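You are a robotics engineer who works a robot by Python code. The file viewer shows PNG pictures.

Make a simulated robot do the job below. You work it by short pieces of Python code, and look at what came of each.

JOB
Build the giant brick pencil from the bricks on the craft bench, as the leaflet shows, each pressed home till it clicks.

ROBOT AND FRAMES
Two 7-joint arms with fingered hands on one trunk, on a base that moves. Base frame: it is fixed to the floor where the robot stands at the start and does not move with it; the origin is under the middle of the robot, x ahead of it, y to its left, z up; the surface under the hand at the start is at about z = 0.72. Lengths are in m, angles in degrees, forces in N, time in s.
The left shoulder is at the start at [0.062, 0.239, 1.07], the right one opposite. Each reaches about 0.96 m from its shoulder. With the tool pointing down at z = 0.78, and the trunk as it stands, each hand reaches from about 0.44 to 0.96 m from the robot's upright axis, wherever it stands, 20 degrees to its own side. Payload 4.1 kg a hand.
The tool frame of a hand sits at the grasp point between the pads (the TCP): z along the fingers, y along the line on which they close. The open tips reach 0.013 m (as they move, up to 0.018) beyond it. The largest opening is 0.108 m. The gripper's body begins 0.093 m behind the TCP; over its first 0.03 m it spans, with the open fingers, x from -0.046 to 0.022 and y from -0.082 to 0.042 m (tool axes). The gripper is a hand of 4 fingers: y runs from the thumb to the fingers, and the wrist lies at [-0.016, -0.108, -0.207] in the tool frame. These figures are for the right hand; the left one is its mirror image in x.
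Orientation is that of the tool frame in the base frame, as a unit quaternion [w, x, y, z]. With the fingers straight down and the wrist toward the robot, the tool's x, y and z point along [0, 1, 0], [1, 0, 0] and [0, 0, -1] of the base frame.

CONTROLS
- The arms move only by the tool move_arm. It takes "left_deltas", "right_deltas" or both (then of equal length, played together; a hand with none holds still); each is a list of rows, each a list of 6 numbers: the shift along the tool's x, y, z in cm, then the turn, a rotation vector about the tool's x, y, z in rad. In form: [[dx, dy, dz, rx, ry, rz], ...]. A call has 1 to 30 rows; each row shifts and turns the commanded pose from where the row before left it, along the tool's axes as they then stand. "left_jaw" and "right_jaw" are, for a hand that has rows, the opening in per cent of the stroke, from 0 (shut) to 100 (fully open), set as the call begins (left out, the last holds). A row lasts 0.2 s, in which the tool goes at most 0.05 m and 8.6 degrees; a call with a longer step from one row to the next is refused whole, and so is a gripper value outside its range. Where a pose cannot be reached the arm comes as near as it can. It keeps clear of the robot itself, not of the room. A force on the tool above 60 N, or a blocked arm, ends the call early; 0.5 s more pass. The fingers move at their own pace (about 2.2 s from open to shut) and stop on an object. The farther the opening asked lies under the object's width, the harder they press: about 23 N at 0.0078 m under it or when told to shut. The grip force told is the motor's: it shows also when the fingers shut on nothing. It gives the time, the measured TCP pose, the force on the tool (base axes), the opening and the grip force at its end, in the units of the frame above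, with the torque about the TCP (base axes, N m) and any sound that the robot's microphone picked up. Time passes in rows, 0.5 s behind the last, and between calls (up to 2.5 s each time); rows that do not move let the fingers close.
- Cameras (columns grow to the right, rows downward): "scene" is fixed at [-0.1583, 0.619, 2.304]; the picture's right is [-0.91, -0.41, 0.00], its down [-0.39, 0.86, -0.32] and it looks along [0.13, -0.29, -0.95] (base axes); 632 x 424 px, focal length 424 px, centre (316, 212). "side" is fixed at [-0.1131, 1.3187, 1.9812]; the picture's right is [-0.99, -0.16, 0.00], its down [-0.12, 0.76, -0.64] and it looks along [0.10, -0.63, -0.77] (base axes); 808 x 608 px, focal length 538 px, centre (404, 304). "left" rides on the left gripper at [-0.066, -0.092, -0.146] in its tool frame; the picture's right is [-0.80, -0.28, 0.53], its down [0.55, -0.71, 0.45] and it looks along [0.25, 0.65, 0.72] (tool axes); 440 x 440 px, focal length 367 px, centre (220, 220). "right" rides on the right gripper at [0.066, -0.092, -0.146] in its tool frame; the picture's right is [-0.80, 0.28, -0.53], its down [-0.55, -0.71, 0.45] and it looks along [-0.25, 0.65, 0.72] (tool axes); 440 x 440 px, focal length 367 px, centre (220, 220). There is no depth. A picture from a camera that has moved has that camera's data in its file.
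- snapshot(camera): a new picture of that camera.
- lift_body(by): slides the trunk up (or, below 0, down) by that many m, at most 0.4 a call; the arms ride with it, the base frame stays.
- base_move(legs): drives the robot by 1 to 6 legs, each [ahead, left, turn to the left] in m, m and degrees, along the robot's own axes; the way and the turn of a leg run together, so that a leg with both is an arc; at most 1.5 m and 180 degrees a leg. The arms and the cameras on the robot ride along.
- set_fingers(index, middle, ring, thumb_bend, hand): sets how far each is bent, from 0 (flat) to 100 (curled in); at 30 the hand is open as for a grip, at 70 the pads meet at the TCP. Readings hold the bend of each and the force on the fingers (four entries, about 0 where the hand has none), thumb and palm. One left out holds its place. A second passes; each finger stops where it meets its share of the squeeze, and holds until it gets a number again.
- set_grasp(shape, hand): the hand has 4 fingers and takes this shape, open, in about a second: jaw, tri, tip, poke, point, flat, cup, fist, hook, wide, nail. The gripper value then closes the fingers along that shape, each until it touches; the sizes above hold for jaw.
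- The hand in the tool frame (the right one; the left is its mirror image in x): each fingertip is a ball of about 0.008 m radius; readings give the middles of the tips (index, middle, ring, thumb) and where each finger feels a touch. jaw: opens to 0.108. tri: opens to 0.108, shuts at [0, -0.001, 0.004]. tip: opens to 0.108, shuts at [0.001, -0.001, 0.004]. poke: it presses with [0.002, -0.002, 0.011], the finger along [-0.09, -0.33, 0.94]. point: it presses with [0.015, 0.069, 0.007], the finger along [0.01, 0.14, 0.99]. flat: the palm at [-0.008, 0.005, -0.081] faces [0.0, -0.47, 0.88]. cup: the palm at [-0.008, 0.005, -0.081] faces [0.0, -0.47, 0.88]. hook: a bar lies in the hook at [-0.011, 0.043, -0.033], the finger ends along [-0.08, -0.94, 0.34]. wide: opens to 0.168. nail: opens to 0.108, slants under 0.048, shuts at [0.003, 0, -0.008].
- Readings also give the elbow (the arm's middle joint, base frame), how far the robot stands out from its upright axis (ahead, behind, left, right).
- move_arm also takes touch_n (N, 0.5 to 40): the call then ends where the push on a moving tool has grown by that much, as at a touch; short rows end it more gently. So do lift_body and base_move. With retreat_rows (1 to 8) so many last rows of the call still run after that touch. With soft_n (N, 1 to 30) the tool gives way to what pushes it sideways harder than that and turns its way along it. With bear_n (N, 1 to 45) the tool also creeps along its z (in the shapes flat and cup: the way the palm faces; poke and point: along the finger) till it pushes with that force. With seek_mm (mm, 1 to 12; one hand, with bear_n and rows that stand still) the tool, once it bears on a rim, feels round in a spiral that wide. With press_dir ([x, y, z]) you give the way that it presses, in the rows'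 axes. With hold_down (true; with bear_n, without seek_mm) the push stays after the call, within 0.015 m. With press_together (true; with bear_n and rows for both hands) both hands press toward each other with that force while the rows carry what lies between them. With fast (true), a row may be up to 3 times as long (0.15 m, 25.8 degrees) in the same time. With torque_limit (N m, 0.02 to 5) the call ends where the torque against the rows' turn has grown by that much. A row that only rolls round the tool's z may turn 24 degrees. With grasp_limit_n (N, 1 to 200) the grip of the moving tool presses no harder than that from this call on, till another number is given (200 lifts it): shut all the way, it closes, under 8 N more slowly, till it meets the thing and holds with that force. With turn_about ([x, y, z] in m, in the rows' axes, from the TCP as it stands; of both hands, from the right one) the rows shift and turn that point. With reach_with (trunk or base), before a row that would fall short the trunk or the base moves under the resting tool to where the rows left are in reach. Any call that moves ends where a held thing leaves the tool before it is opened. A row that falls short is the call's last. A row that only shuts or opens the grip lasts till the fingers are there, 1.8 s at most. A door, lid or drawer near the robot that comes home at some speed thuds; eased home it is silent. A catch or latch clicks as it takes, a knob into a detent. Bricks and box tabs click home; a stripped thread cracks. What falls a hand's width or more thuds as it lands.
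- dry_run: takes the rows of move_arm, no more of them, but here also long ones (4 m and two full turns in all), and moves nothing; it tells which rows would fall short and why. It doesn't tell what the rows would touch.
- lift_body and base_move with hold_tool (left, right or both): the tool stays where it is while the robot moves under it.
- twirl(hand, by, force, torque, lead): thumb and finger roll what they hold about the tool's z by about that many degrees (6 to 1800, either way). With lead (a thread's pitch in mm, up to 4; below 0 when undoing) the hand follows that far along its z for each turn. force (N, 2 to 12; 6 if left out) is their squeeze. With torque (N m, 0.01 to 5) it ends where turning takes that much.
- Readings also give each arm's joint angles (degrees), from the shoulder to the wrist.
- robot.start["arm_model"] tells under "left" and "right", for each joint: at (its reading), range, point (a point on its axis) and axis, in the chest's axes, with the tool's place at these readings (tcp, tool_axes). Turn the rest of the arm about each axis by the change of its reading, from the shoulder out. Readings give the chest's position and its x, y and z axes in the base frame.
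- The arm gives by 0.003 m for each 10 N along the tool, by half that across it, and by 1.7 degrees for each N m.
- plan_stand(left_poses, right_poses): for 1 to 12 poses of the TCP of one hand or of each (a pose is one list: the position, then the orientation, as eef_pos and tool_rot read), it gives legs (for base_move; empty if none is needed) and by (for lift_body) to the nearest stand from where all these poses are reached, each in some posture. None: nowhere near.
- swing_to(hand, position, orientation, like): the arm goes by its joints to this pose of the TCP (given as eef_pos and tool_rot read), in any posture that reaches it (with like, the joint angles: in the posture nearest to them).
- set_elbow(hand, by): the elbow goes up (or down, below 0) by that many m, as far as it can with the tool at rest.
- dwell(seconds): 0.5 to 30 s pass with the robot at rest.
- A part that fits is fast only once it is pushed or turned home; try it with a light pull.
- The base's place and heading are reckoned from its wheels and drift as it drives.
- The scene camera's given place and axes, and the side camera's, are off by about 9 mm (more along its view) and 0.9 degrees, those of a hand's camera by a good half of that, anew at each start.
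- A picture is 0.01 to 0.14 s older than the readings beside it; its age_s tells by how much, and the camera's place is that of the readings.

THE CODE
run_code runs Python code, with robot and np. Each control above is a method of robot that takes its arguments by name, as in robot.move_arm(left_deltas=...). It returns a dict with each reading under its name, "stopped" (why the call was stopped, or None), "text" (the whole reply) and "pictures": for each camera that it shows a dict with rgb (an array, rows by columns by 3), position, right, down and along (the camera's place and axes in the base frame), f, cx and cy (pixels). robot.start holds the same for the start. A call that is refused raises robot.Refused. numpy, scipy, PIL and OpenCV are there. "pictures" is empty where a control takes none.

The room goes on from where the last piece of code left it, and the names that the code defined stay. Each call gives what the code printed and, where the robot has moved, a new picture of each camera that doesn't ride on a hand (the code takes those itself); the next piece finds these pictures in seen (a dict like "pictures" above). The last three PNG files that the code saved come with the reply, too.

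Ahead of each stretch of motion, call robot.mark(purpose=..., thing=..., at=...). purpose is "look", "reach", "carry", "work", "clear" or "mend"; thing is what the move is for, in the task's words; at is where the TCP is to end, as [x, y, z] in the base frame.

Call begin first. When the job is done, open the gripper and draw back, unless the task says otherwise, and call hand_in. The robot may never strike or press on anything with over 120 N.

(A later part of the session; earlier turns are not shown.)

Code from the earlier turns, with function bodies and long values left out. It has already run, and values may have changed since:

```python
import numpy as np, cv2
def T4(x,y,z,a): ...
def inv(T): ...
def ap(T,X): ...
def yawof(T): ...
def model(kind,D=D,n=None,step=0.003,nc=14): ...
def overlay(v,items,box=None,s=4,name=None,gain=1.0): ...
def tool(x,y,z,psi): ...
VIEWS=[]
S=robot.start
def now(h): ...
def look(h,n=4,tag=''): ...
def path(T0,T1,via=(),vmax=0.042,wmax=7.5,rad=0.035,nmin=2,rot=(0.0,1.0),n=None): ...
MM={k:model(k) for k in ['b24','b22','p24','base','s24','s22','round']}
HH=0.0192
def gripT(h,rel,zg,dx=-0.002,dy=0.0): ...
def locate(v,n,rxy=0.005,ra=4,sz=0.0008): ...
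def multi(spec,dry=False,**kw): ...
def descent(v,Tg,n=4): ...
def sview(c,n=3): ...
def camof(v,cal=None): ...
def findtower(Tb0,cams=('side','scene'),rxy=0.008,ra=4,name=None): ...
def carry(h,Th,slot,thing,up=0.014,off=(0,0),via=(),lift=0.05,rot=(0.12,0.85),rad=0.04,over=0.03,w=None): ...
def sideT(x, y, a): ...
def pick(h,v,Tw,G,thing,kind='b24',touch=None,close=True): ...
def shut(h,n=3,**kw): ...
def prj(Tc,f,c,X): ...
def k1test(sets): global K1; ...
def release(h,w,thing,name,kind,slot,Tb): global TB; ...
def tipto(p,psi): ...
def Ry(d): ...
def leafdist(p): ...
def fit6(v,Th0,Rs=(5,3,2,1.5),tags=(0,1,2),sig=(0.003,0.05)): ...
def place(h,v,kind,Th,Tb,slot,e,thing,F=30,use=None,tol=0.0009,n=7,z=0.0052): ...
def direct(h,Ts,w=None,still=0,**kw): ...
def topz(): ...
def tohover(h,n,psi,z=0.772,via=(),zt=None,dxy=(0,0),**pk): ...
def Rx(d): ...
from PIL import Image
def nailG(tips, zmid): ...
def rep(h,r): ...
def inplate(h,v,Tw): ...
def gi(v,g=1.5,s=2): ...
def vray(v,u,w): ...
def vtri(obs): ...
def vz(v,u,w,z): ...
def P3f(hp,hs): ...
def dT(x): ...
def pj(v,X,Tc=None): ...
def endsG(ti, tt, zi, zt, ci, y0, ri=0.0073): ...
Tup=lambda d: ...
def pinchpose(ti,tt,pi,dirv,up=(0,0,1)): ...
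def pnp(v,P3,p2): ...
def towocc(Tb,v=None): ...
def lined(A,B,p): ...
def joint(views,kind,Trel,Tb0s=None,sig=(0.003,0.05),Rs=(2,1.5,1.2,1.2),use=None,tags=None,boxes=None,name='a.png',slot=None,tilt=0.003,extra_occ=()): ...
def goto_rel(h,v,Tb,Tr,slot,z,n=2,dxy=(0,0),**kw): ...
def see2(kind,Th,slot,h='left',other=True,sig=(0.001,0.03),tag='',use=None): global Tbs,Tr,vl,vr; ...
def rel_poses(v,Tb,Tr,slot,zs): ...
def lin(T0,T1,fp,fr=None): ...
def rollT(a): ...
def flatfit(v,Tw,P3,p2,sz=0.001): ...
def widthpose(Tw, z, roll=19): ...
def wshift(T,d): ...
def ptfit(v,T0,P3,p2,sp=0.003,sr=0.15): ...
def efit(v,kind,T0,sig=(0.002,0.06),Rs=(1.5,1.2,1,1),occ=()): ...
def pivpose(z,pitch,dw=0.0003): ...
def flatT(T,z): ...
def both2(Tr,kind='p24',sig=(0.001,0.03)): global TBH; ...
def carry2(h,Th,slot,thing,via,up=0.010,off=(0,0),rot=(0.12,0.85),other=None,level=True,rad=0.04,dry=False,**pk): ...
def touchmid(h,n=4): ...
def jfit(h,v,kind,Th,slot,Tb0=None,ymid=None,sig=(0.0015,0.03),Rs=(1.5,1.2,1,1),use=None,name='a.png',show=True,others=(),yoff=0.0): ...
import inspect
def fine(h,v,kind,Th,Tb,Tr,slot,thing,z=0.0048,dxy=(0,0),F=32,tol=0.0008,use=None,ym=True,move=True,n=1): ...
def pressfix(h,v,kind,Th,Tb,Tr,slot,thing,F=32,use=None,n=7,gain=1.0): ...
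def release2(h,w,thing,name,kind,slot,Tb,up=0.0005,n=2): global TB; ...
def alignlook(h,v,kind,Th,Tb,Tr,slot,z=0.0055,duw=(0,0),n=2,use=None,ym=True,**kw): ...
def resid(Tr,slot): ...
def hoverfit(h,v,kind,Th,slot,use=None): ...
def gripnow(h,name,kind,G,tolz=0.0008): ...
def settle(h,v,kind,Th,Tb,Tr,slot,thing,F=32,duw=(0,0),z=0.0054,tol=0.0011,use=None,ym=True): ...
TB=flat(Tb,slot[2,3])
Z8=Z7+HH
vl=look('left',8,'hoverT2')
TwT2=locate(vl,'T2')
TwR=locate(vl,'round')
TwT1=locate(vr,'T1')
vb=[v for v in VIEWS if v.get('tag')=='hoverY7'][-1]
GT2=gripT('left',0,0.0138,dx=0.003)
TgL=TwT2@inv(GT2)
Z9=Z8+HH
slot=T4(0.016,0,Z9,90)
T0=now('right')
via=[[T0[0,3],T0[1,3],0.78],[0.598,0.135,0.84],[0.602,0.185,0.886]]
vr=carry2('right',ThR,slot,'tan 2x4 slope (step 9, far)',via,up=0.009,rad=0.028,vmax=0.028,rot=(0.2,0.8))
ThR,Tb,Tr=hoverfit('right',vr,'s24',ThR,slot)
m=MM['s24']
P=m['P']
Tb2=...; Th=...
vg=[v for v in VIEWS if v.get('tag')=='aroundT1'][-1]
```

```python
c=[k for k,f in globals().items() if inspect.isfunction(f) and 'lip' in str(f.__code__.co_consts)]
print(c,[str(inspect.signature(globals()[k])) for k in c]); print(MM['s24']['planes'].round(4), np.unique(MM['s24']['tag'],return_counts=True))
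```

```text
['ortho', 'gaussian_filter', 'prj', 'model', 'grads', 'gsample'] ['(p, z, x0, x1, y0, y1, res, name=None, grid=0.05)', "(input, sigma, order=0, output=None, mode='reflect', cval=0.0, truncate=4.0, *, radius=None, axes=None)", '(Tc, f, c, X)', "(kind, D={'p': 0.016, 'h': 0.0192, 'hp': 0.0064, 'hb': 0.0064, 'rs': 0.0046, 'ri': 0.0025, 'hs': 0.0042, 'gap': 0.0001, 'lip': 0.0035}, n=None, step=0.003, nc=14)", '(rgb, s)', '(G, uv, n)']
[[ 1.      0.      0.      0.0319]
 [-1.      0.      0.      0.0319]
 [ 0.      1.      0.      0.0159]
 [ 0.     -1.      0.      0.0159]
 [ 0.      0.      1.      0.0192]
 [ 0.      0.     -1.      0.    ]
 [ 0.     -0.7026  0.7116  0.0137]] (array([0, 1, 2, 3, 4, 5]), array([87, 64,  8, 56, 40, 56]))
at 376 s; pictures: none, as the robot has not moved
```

```python
D0=dict(MM['s24']['D'])
for lip in (0.0035,0.0045,0.0052,0.0058,0.0064,0.007):
    MM['tmp']=model('s24',dict(D0,lip=lip)); out=[]
    for v,T in ((vg,TwT1),(vl,TwT2)):
        T2_,info=efit(v,'tmp',T,sig=(0.001,0.003),Rs=(1.5,1.2,1)); out.append((info['n'],info['med'],info['inl']))
    print(lip,out)
MM['tmp']=model('s24',dict(D0,lip=0.0058))
overlay(vg,[(camof(vg),efit(vg,'tmp',TwT1,sig=(0.001,0.003))[0],MM['tmp'])],s=7,name='a.png',gain=1.5)
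overlay(vl,[(camof(vl),efit(vl,'tmp',TwT2,sig=(0.001,0.003))[0],MM['tmp'])],s=7,name='b.png',gain=1.1)
```

```text
0.0035 [(163, 0.254, 0.85), (193, 0.22, 0.87)]
0.0045 [(165, 0.25, 0.84), (194, 0.222, 0.87)]
0.0052 [(166, 0.246, 0.85), (203, 0.234, 0.86)]
0.0058 [(178, 0.282, 0.84), (219, 0.265, 0.84)]
0.0064 [(184, 0.23, 0.89), (220, 0.245, 0.88)]
0.007 [(182, 0.234, 0.87), (217, 0.213, 0.91)]
at 376 s; pictures: a.png, b.png
```

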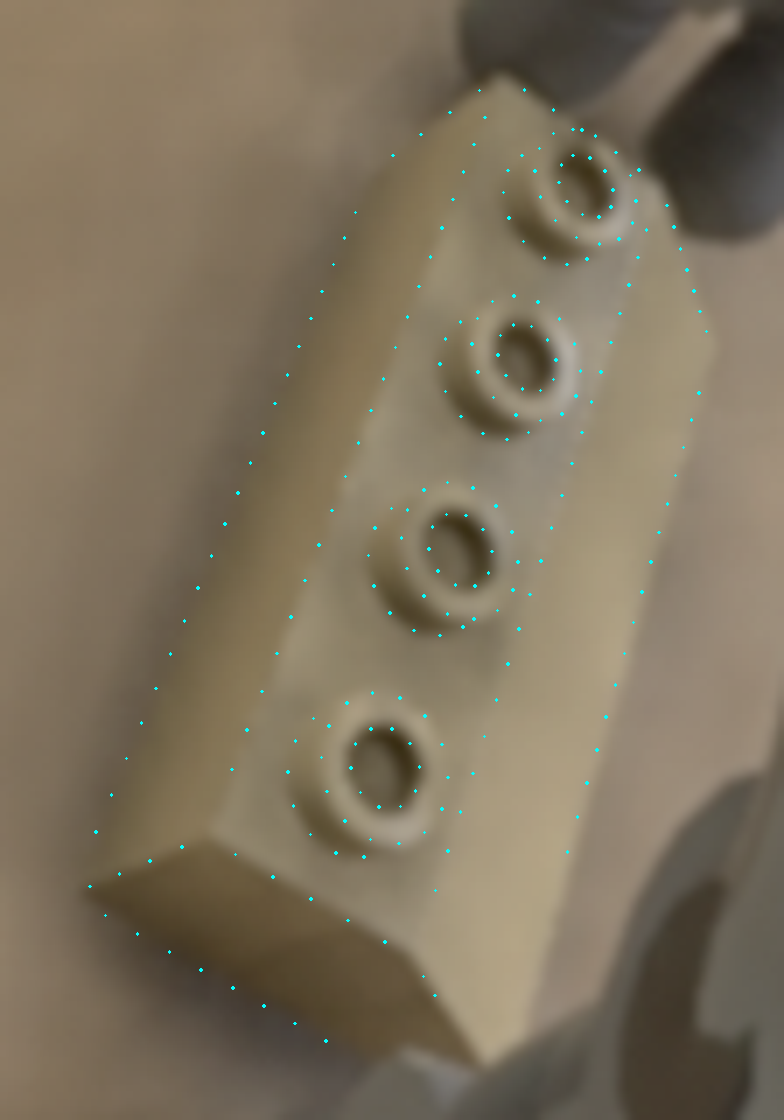

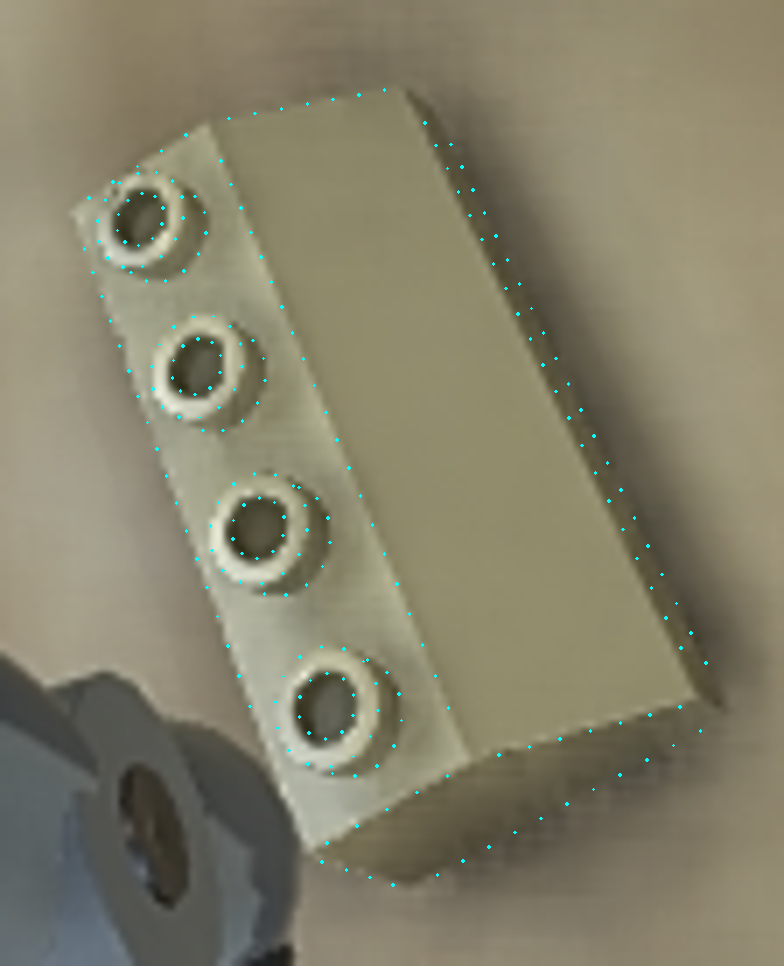

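```python
MM['s24']=model('s24',dict(D0,lip=0.0066)); MM['s22']=model('s22',dict(D0,lip=0.0066))
ThR,Tb,Tr=jfit('right',vr,'s24',Th,slot,Tb0=Tb2,ymid=touchmid('right'),sig=(0.002,0.05),Rs=(2,1.5,1.2,1),name='a.png')
inplate('right',vr,Tb@Tr)
```

```text
in tool [-3.4 -1.3 15.9] | tower [0.5684 0.2619 0.7181] 15.53 | du,dw,dz [1.03 2.31 8.38] deg [-0.36 -3.44  2.4 ] 1252 0.313 0.81
tips in plate [[37.0, 10.1, 12.5], [37.3, -8.9, 11.9], [-36.5, 0.1, 12.7]]
touch in plate [[31.7, 10.4, 13.0], [31.8, -8.8, 11.6], [-31.7, 0.9, 13.0]]
at 376 s; pictures: a.png
```

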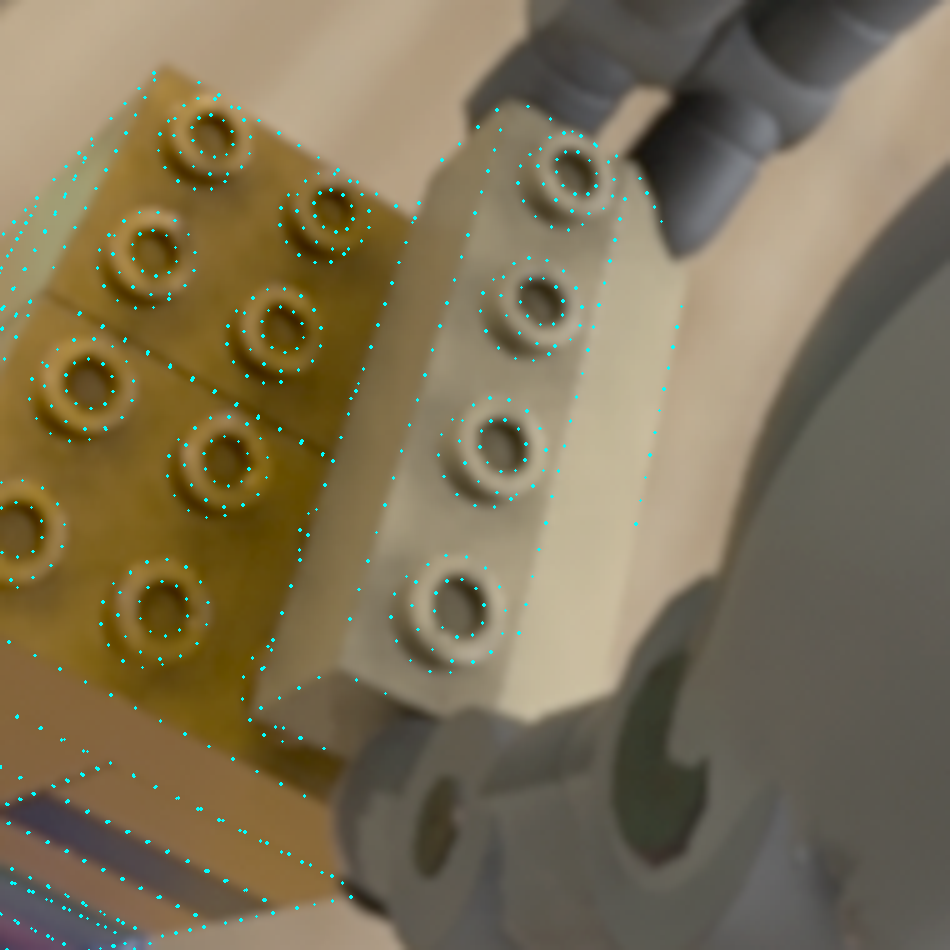

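```python
vr,ThR,Tb,Tr,ok=settle('right',vr,'s24',ThR,Tb,Tr,slot,'tan 2x4 slope (step 9, far)',F=32,duw=(0.0,0.0008),z=0.0056,tol=0.0007); print(ok); rep('right',S)
```

```text
right rows 2 t 376.9 pos [0.5808 0.2656 0.8678] psi 102.5 F [0.2, 0.4, 0.5] w 0.0534 stop None heard None
in tool [-3.3 -1.6 15.5] | tower [0.5693 0.2605 0.7183] 15.62 | du,dw,dz [-0.95  0.37  5.85] deg [-0.63 -0.46 -0.1 ] 1224 0.314 0.82
F [0.2, 0.4, 0.5] ff [11.4, 12.0, 0.1, 0.1, 23.4, 0.0]
right rows 1 t 377.6 pos [0.5819 0.2652 0.8669] psi 102.58 F [1.0, 0.2, 0.7] w 0.0533 stop None heard None
in tool [-3.7 -1.5 15.6] | tower [0.5696 0.2606 0.7188] 15.13 | du,dw,dz [-0.05 -0.18  4.22] deg [-0.09  0.04  0.01] 1193 0.297 0.82
F [1.0, 0.2, 0.7] ff [11.8, 11.8, 0.0, 0.0, 23.4, 0.0]
press t 379.5 HEARD click F [0.9, -3.1, 29.7] M [-0.09, -0.09, -0.01] ff [11.3, 11.7, 0.0, 0.0, 25.8, 0.1] touch [[0.0096, 0.0296, 0.0046], [-0.01, 0.0297, 0.0026], None, [-0.0041, -0.0334, 0.0033]] None
in tool [-3.4 -1.8 12.4] | tower [0.5696 0.2608 0.7196] 15.04 | du,dw,dz [ 0.13  0.25 -0.08] deg [0.49 0.11 0.22] 1229 0.317 0.82
True
t 379.5 None F [0.9, -3.1, 29.7] w 0.0538 grip 22.6 
 tips [[0.0104, 0.0335, 0.0039], [-0.0092, 0.0353, 0.0031], [-0.0271, -0.0042, -0.0713], [-0.0045, -0.0393, 0.0027]] 
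 ff [11.3, 11.7, 0.0, 0.0, 25.8, 0.1] touch [[0.0096, 0.0296, 0.0046], [-0.01, 0.0297, 0.0026], None, [-0.0041, -0.0334, 0.0033]] heard click pos [0.581, 0.2661, 0.8595]
at 380 s; pictures: scene, side, a.png, b.png
```

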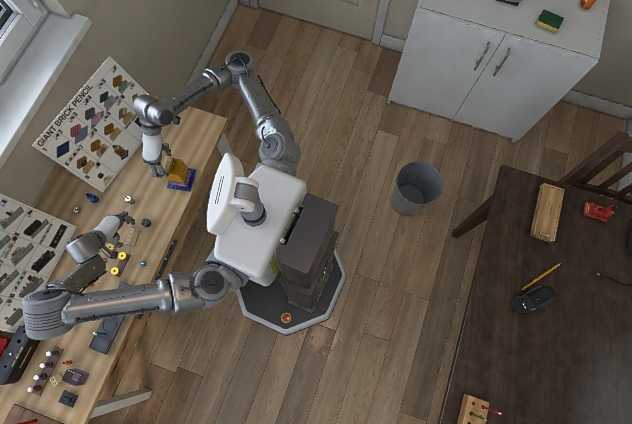

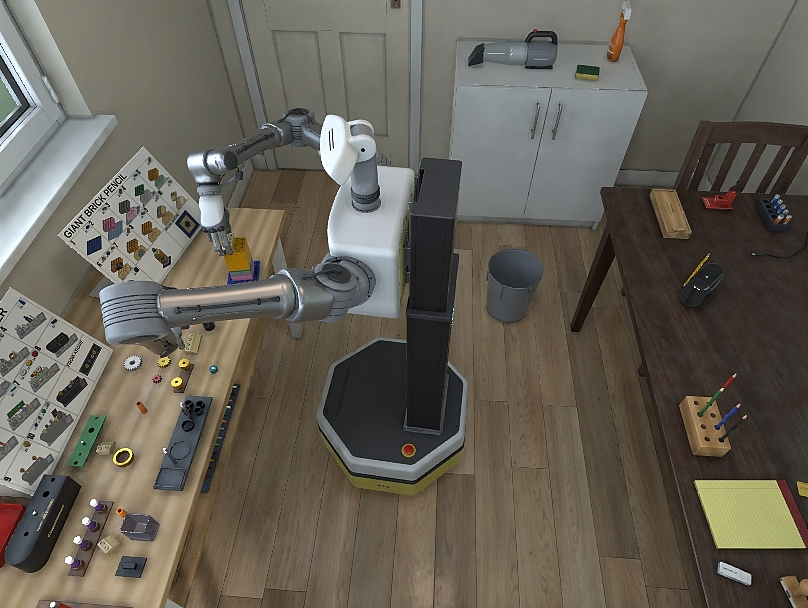

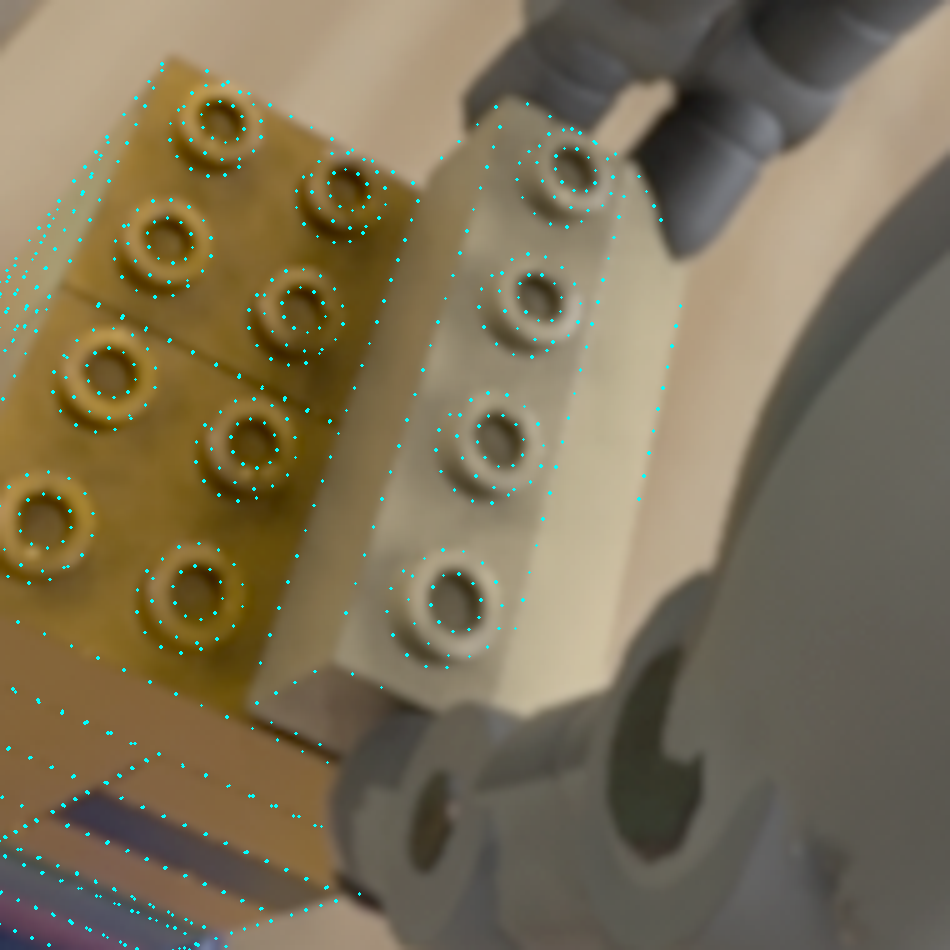

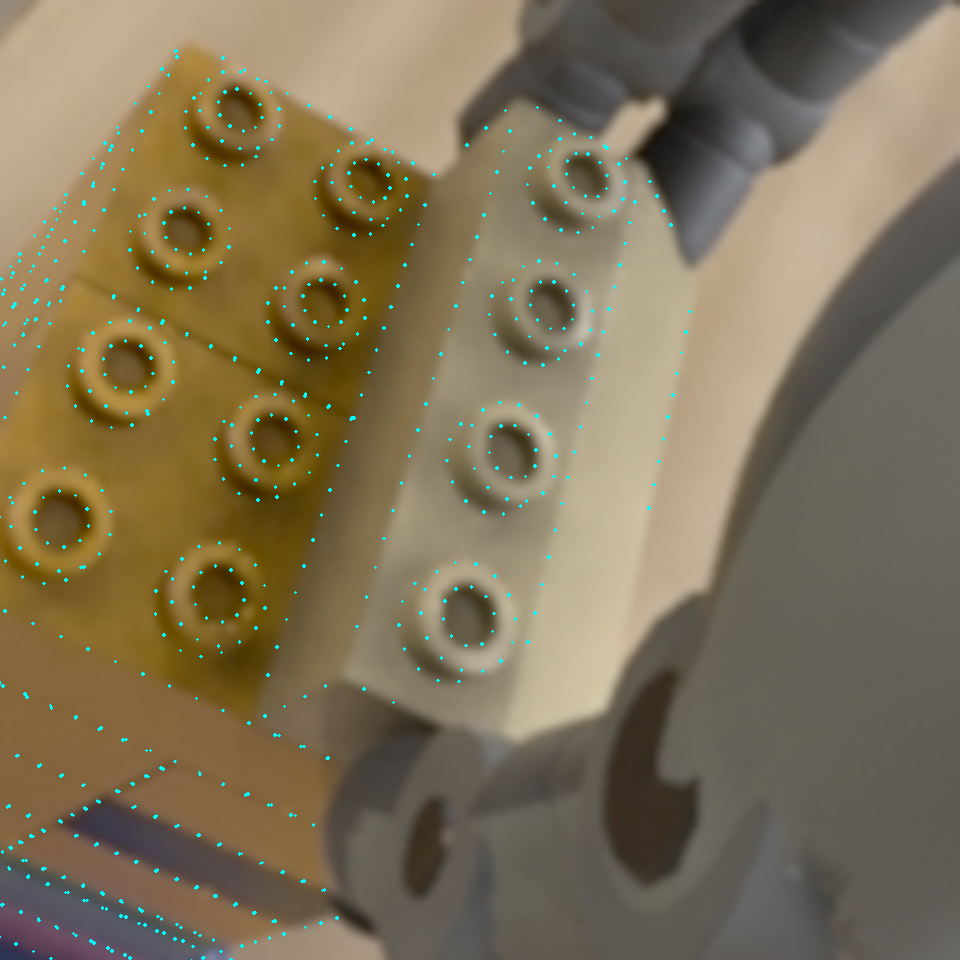

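```python
vr=release2('right',0.072,'tan 2x4 slope (step 9, far)','T1','s24',slot,Tb,up=-0.0003)
print(TB[:3,3].round(4),yawof(TB),topz())
vl=look('left',8,'hoverT2'); TwT2=locate(vl,'T2')
Tct=inv(vl['tl'])@camof(vl)
def raytool(u,w,x):
    d=Tct[:3,:3]@np.array([(u-220)/vl['f'],(w-220)/vl['f'],1]); t=(x-Tct[0,3])/d[0]; return (Tct[:3,3]+t*d)*1000
for nm,p in [('IP pin',(230,367)),('MCP pin',(186,338)),('back of prox',(192,403)),('back IP',(228,398)),('tip',(248,385)),('meta back',(125,389))]:
    print(nm,[raytool(*p,x).round(0).tolist() for x in (-0.008,-0.004,0.0,0.004)])
print(S['left_fingertips'])
im=Image.fromarray(np.clip(vl['rgb']*1.3,0,255).astype(np.uint8)); im.crop((90,280,330,440)).resize((1200,800),Image.LANCZOS).save('b.png')
```

```text
ease [ 0.083 -0.041 -1.364  0.     0.     0.   ] F [1.1, 0.9, 1.7] [11.2, 11.2, 0.0, 0.0, 22.7, 0.0] None None
open t 382.0 w 0.0725 F [0.1, 0.9, 0.5] [0.0, 0.0, 0.0, 0.1, 0.1, 0.1] None
tower top [0.5678 0.2591 0.8673] dz mm 0.0 yaw 14.75 tilt [-0.08 -0.11] 496 0.318 0.8
[0.5679 0.2592 0.7201] 14.749714914843391 0.8718
held: in tool mm [-2.66 -0.78 66.  ] | world [0.6174 0.549  0.7182] yaw -78.0 tilt [-0.   -0.01] 204 0.239 0.86
IP pin [[-8.0, -54.0, -24.0], [-4.0, -50.0, -16.0], [0.0, -47.0, -7.0], [4.0, -44.0, 1.0]]
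MCP pin [[-8.0, -48.0, -49.0], [-4.0, -44.0, -43.0], [0.0, -41.0, -36.0], [4.0, -37.0, -29.0]]
back of prox [[-8.0, -69.0, -55.0], [-4.0, -67.0, -48.0], [0.0, -65.0, -42.0], [4.0, -63.0, -36.0]]
back IP [[-8.0, -66.0, -33.0], [-4.0, -63.0, -25.0], [0.0, -61.0, -17.0], [4.0, -58.0, -9.0]]
tip [[-8.0, -59.0, -14.0], [-4.0, -56.0, -5.0], [0.0, -53.0, 4.0], [4.0, -50.0, 13.0]]
meta back [[-8.0, -69.0, -81.0], [-4.0, -66.0, -76.0], [0.0, -64.0, -72.0], [4.0, -62.0, -67.0]]
[[-0.0093, 0.0435, 0.004], [0.0096, 0.0441, 0.0033], [0.0267, -0.0062, -0.0598], [0.0049, -0.0436, 0.0032]]
at 382 s; pictures: scene, side, a.png, b.png
```

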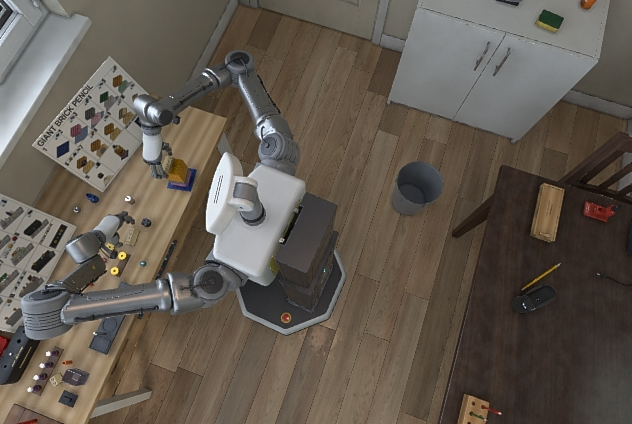

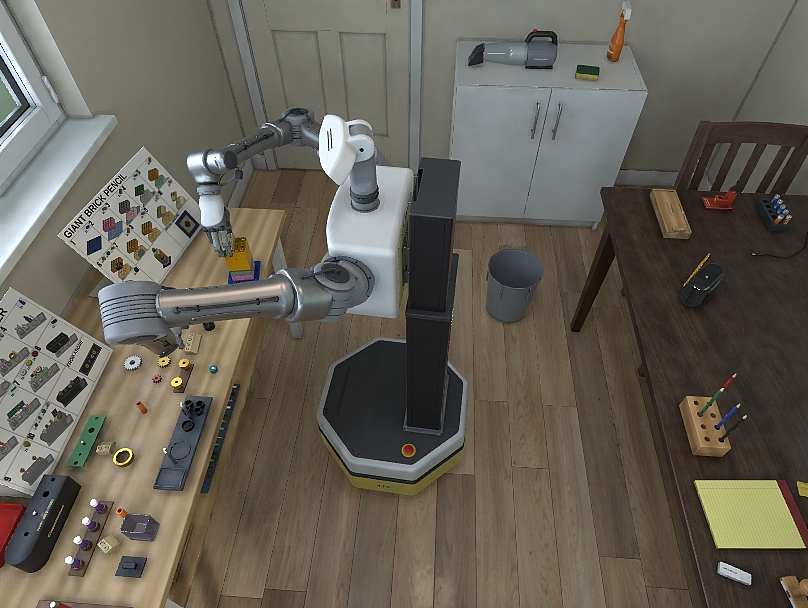

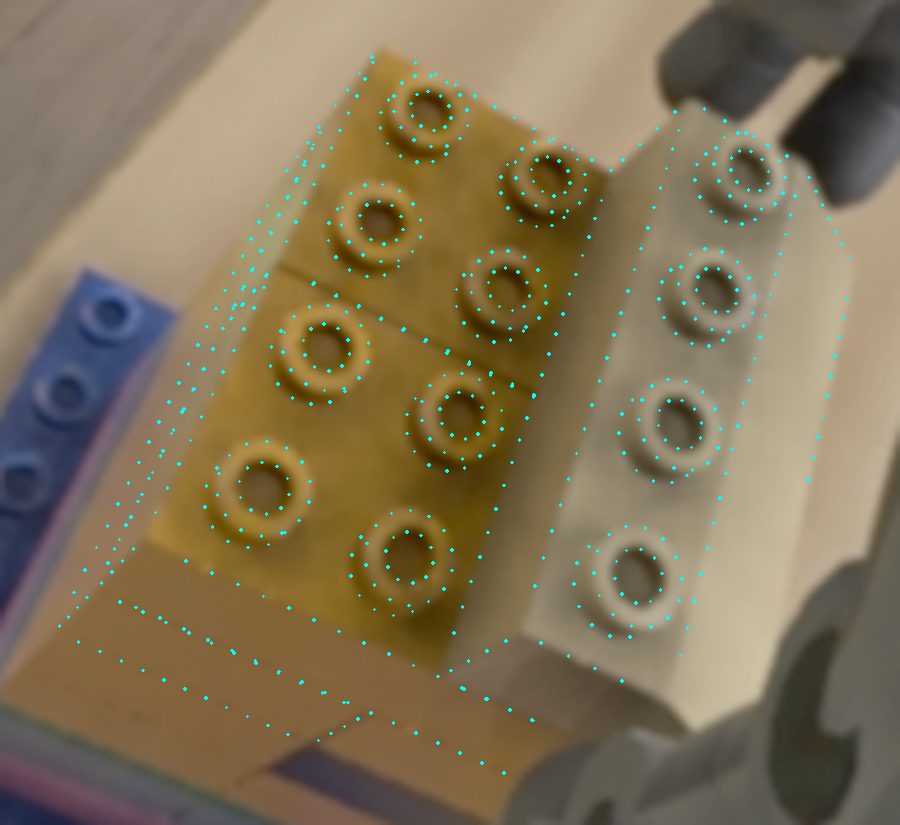

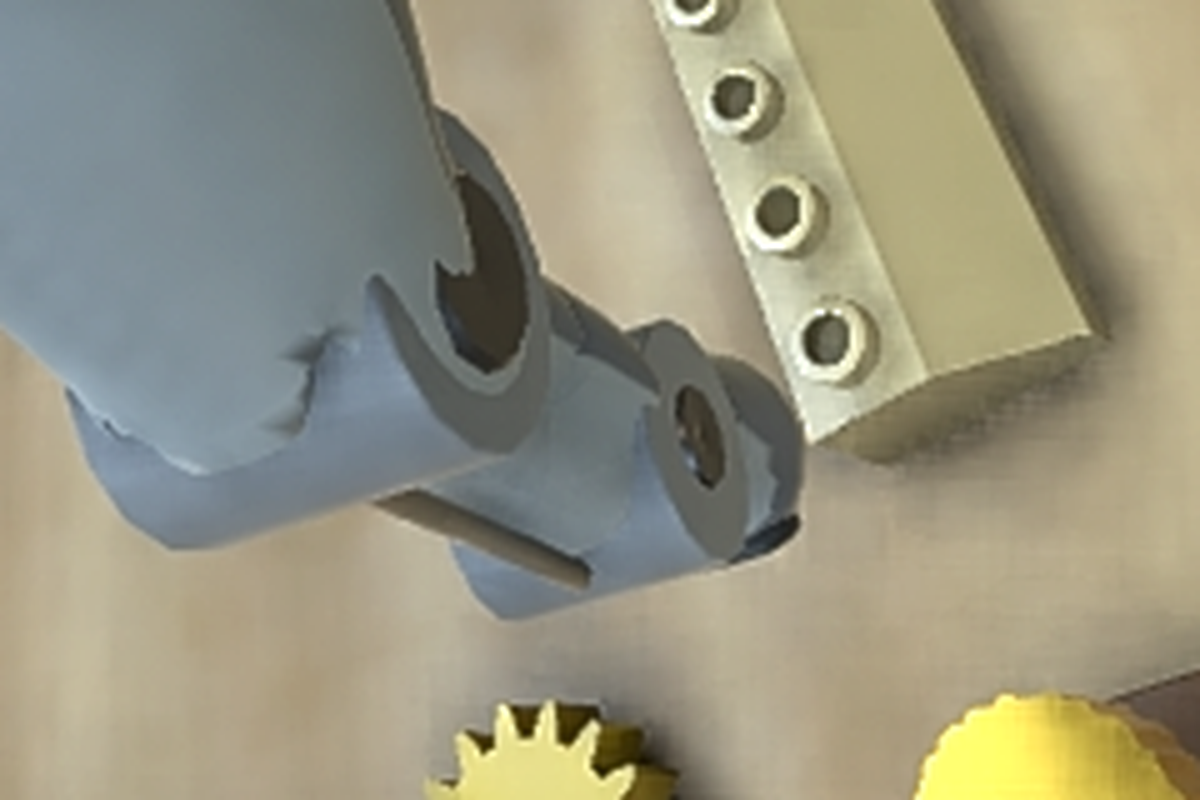

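```python
T0=now('right')
TsR=path(T0,tool(0.58,0.02,0.90,92),via=[[T0[0,3],T0[1,3],0.908]],rad=0.014,rot=(0.25,0.9),vmax=0.042)
robot.mark(purpose='clear',thing='tan 2x4 slope (step 9, far)',at=[0.58,0.02,0.90])
r=multi({'right':(TsR,None)})
vl=look('left',8,'hoverT2'); TwT2=locate(vl,'T2')
GT2=gripT('left',0,0.0145,dx=0.0028,dy=-0.0006); TgL=TwT2@inv(GT2); print(GT2.round(4))
TsL=descent(vl,TgL,n=7); print([np.round(T[:3,3],4).tolist() for T in TsL])
multi({'left':(TsL,None)},dry=True)
```

```text
right rows 9 t 384.3 pos [0.5798 0.0213 0.8991] err mm [-0.2  1.3 -0.9] psi 92.49 tilt [-0.02  0.01] F [0.0, -0.6, -0.2] w 0.0723 q [ 44.  86. -33. 115. 125. -74. -55.]
stop None heard None
held: in tool mm [-2.81 -1.3  65.47] | world [0.6171 0.5493 0.7185] yaw -78.04 tilt [-0.01  0.  ] 216 0.248 0.89
[[ 0.00e+00  1.00e+00  0.00e+00 -2.80e-03]
 [ 1.00e+00  0.00e+00  0.00e+00 -6.00e-04]
 [ 0.00e+00  0.00e+00 -1.00e+00  1.45e-02]
 [ 0.00e+00  0.00e+00  0.00e+00  1.00e+00]]
[[0.6202, 0.5484, 0.7839], [0.6202, 0.5486, 0.7806], [0.6201, 0.549, 0.7726], [0.62, 0.5492, 0.7632], [0.62, 0.5492, 0.7537], [0.62, 0.5492, 0.7443], [0.62, 0.5492, 0.7363], [0.62, 0.5492, 0.733]]
every row is in reach
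left fingertips at the last pose, as now bent (base frame): [[0.619, 0.503, 0.729], [0.637, 0.507, 0.729], [0.643, 0.561, 0.793], [0.614, 0.592, 0.73]]
at 384 s; pictures: scene, side
```

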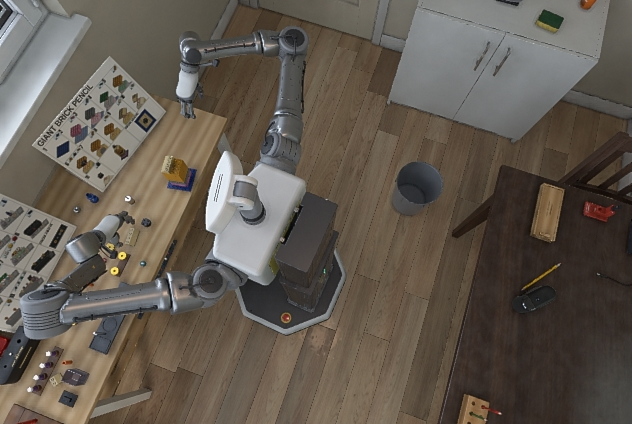

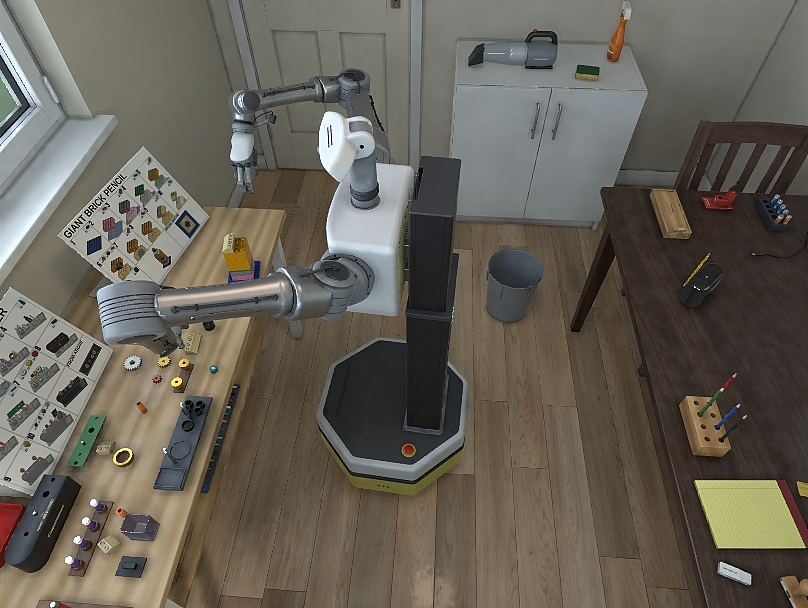

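```python
robot.mark(purpose='reach',thing='tan 2x4 slope (step 9, near)',at=[float(x) for x in TgL[:3,3]])
r=multi({'left':(TsL,None)}); rep('left',r)
if r and not r['stopped']: vl,ThL=gripnow('left','T2','s24',gripT('left',0,0.0130,dx=0.0028))
```

```text
left rows 7 t 386.1 pos [0.6188 0.5488 0.7335] err mm [-1.2 -0.4  0.6] psi -78.15 tilt [0.03 0.23] F [0.3, 0.2, 0.0] w 0.0722 q [  99.   60. -139.  113.   26.    9.   49.]
stop None heard None
t 386.1 None F [0.3, 0.2, 0.0] w 0.0722 grip 0.0 
 tips [[-0.0093, 0.0435, 0.004], [0.0096, 0.0441, 0.0033], [0.0267, -0.0062, -0.0598], [0.0049, -0.0436, 0.0032]] 
 ff [0.0, 0.0, 0.0, 0.0, 0.0, 0.0] touch None heard None pos [0.6173, 0.5476, 0.7333]
held: in tool mm [-1.56e+00 -1.00e-02  1.47e+01] | world [0.6173 0.5485 0.7188] yaw -78.18 tilt [-0.02  0.03] 150 0.325 0.77
tips in plate [[43.5, -7.7, 10.5], [44.1, 11.2, 11.3], [-43.6, 6.4, 11.7]]
left over (tool mm) [ 1.2 -0.   1.7]
t 387.6 None F [0.1, -1.1, 3.9] w 0.0561 grip 22.9 
 tips [[-0.0096, 0.0378, 0.0034], [0.0095, 0.0382, 0.0035], [0.0268, -0.0065, -0.0639], [0.0025, -0.0364, 0.0032]] 
 ff [12.0, 11.5, 0.0, 0.0, 21.2, 0.0] touch [[-0.0112, 0.0339, 0.0051], [0.0091, 0.0326, 0.0053], None, [0.0035, -0.0311, 0.0029]] heard None pos [0.6191, 0.5471, 0.7326]
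held: in tool mm [-2.78  1.63 14.8 ] | world [0.6166 0.5453 0.7179] yaw -78.84 tilt [-0.56  0.25] 151 0.231 0.87
tips in plate [[36.3, -6.3, 11.3], [36.5, 12.8, 11.1], [-38.0, 4.9, 11.7]]
touch in plate [[32.4, -8.0, 9.6], [30.9, 12.3, 9.3], [-32.7, 6.0, 12.0]]
at 388 s; pictures: scene, side, a.png
```

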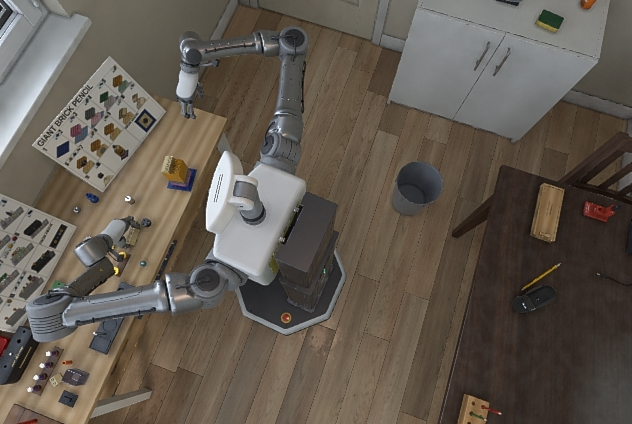

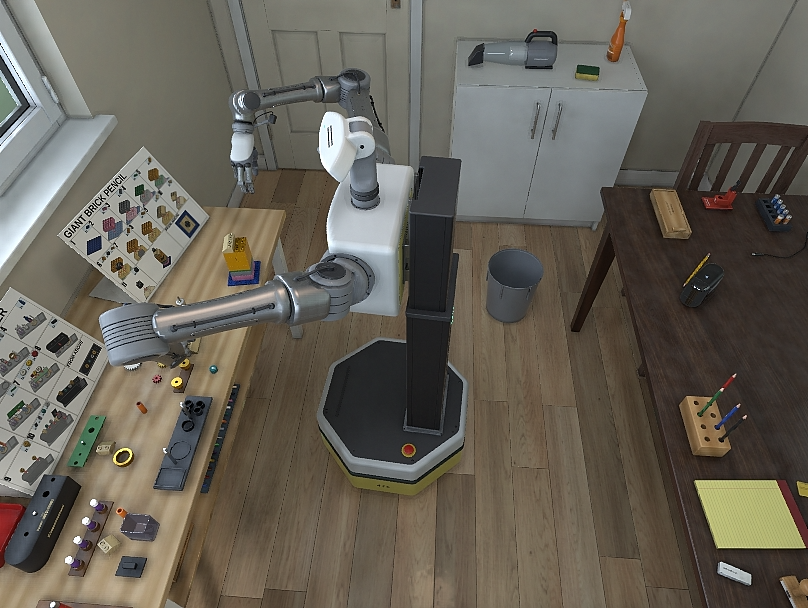

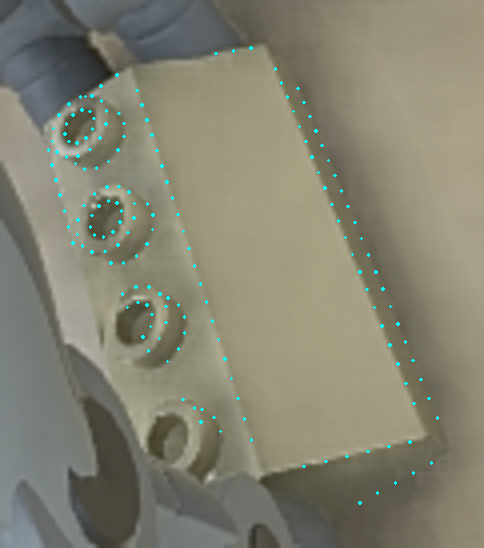

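```python
slot=T4(-0.016,0,Z9,-90)
T0=now('left')
via=[[T0[0,3],T0[1,3]-0.002,0.775],[0.615,0.46,0.80],[0.59,0.365,0.893],[0.551,0.285,0.897]]
vl=carry2('left',ThL,slot,'tan 2x4 slope (step 9, near)',via,up=0.010,off=(-0.0035,0),rad=0.025,vmax=0.028,rot=(0.2,0.8))
ThL,Tb,Tr=hoverfit('left',vl,'s24',ThL,slot)
inplate('left',vl,Tb@Tr)
```

```text
[[0.619, 0.548, 0.733, -78], [0.619, 0.547, 0.742, -78], [0.619, 0.543, 0.765, -78], [0.618, 0.524, 0.781, -78], [0.617, 0.498, 0.789, -78], [0.615, 0.472, 0.797, -78], [0.612, 0.449, 0.811, -77], [0.607, 0.43, 0.829, -77], [0.602, 0.411, 0.848, -76], [0.597, 0.392, 0.866, -76], [0.592, 0.373, 0.884, -76], [0.582, 0.35, 0.893, -75], [0.571, 0.325, 0.895, -75], [0.559, 0.301, 0.896, -75], [0.551, 0.276, 0.894, -75], [0.551, 0.257, 0.882, -75], [0.551, 0.256, 0.873, -75]]
left rows 16 t 391.3 pos [0.5527 0.2554 0.8743] err mm [ 1.3 -1.1  1.4] psi -74.6 tilt [-0.43  0.23] F [-0.2, -0.4, -0.2] w 0.0546 q [ 120.   34. -121.  122.   42.  -12.   78.]
stop None heard None
ff [10.6, 11.8, 0.0, 0.0, 22.4, 0.0]
held: in tool mm [-2.71  1.38 14.92] | world [0.5504 0.2534 0.8594] yaw -75.63 tilt [-0.31  0.01] 159 0.28 0.87
tower top [0.5688 0.2593 0.867 ] dz mm -0.31 yaw 14.97 tilt [ 0.31 -0.29] 839 0.317 0.8
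brick vs its place: mm [ 0.98 -3.27 11.5 ] deg [ 0.52 -0.45 -0.61]
in tool [-2.8  1.1 14.5] | tower [0.5681 0.2599 0.7191] 15.0 | du,dw,dz [-3.55 -0.18 12.58] deg [-0.42 -0.76 -0.58] 1054 0.272 0.85
in tool [-2.7  1.3 14.8] | tower [0.5681 0.2599 0.719 ] 15.0 | du,dw,dz [-3.46 -0.34 12.35] deg [-0.59 -0.72 -0.63] 1056 0.273 0.85
t 391.3 None F [-0.2, -0.4, -0.2] w 0.0546 grip 22.9 
 tips [[-0.0101, 0.038, 0.0041], [0.0095, 0.0382, 0.0035], [0.0267, -0.0054, -0.0708], [0.0025, -0.0364, 0.0032]] 
 ff [10.6, 11.8, 0.0, 0.0, 22.4, 0.0] touch [[-0.0099, 0.0325, 0.0038], [0.0094, 0.0328, 0.0035], None, [0.0023, -0.0309, 0.0028]] heard None pos [0.5512, 0.2556, 0.8745]
tips in plate [[37.1, -6.5, 10.4], [37.0, 13.1, 10.7], [-37.5, 4.8, 11.4]]
touch in plate [[31.6, -6.4, 10.7], [31.6, 12.9, 10.7], [-32.0, 4.7, 11.8]]
at 391 s; pictures: scene, side, a.png
```

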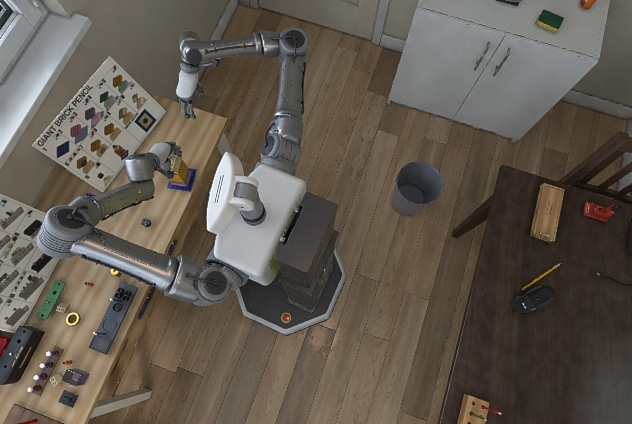

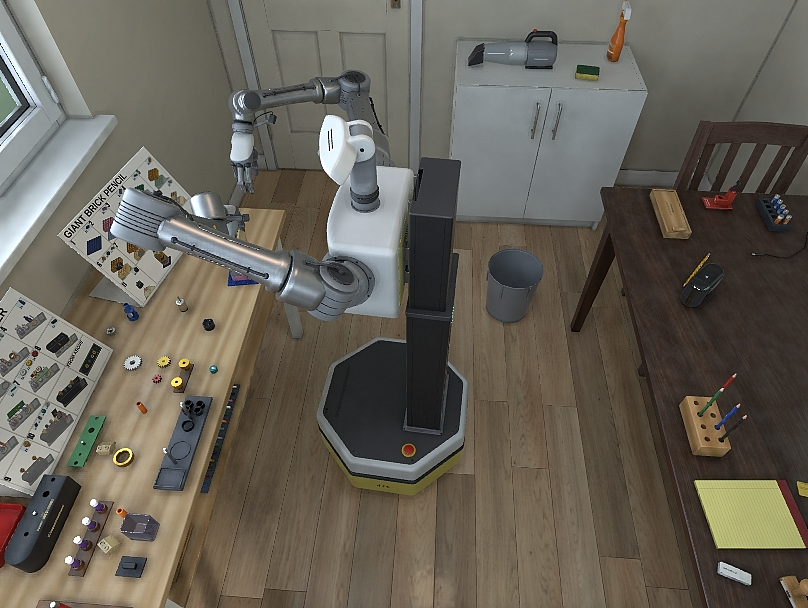

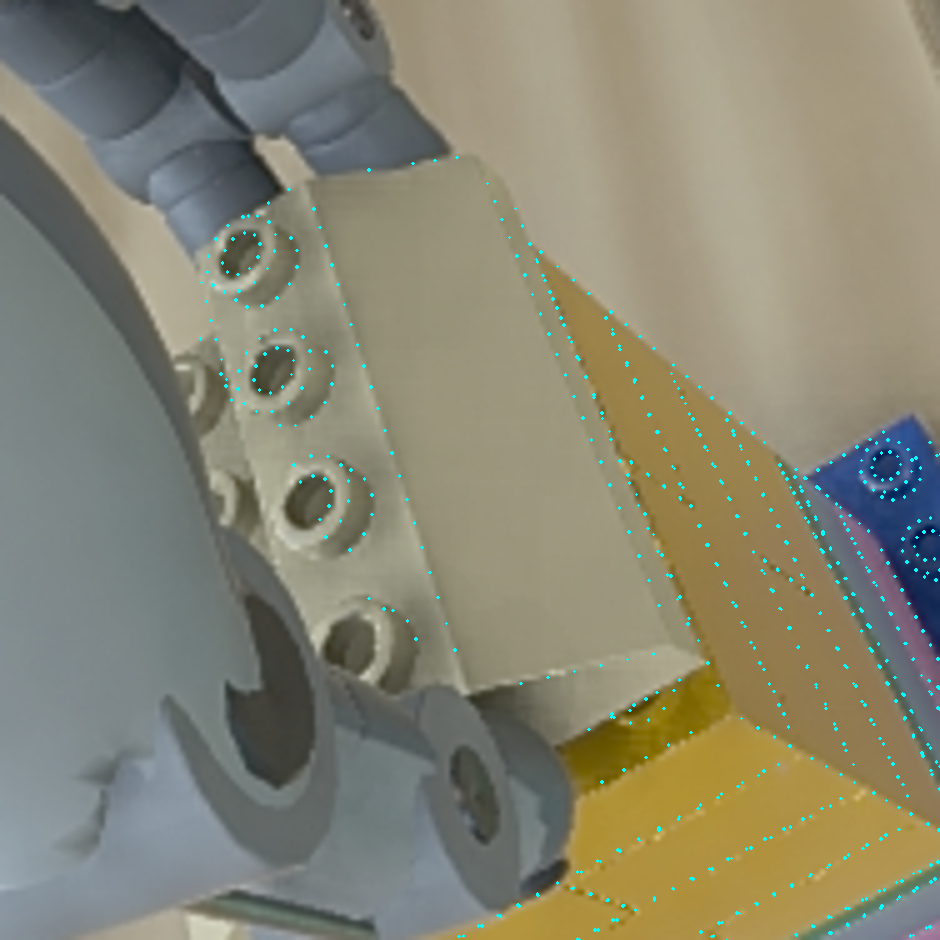

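```python
vl,ThL,Tb,Tr,ok=settle('left',vl,'s24',ThL,Tb,Tr,slot,'tan 2x4 slope (step 9, near)',F=32,duw=(0.0,-0.0005),z=0.0057,tol=0.0007); print(ok); rep('left',S)
```

```text
left rows 2 t 392.2 pos [0.5552 0.2576 0.8667] psi -74.14 F [-0.3, -0.1, 0.6] w 0.0545 stop None heard None
in tool [-2.9  1.  14.7] | tower [0.5675 0.2611 0.7184] 15.09 | du,dw,dz [-0.17  0.03  5.69] deg [-0.08  1.03 -0.31] 1016 0.256 0.87
F [-0.3, -0.1, 0.6] ff [11.9, 11.4, 0.0, 0.0, 23.2, 0.0]
press t 394.1 HEARD click F [-2.0, 2.4, 28.0] M [0.1, -0.04, 0.01] ff [10.3, 12.5, 0.1, 0.0, 25.0, 0.1] touch [[-0.0091, 0.0312, 0.0036], [0.01, 0.0307, 0.003], None, [0.0042, -0.0326, 0.0017]] None
in tool [-1.9  1.3 12.5] | tower [0.5675 0.2612 0.718 ] 15.05 | du,dw,dz [ 0.78 -1.52 -1.96] deg [-1.14  0.33 -0.13] 1020 0.269 0.86
True
t 394.1 None F [-2.0, 2.4, 28.0] w 0.0551 grip 23.0 
 tips [[-0.0086, 0.0369, 0.0039], [0.0088, 0.0357, 0.0031], [0.0267, -0.0054, -0.0708], [0.0038, -0.037, 0.0019]] 
 ff [10.3, 12.5, 0.1, 0.0, 25.0, 0.1] touch [[-0.0091, 0.0312, 0.0036], [0.01, 0.0307, 0.003], None, [0.0042, -0.0326, 0.0017]] heard click pos [0.5538, 0.2564, 0.8574]
at 394 s; pictures: scene, side, a.png, b.png
```

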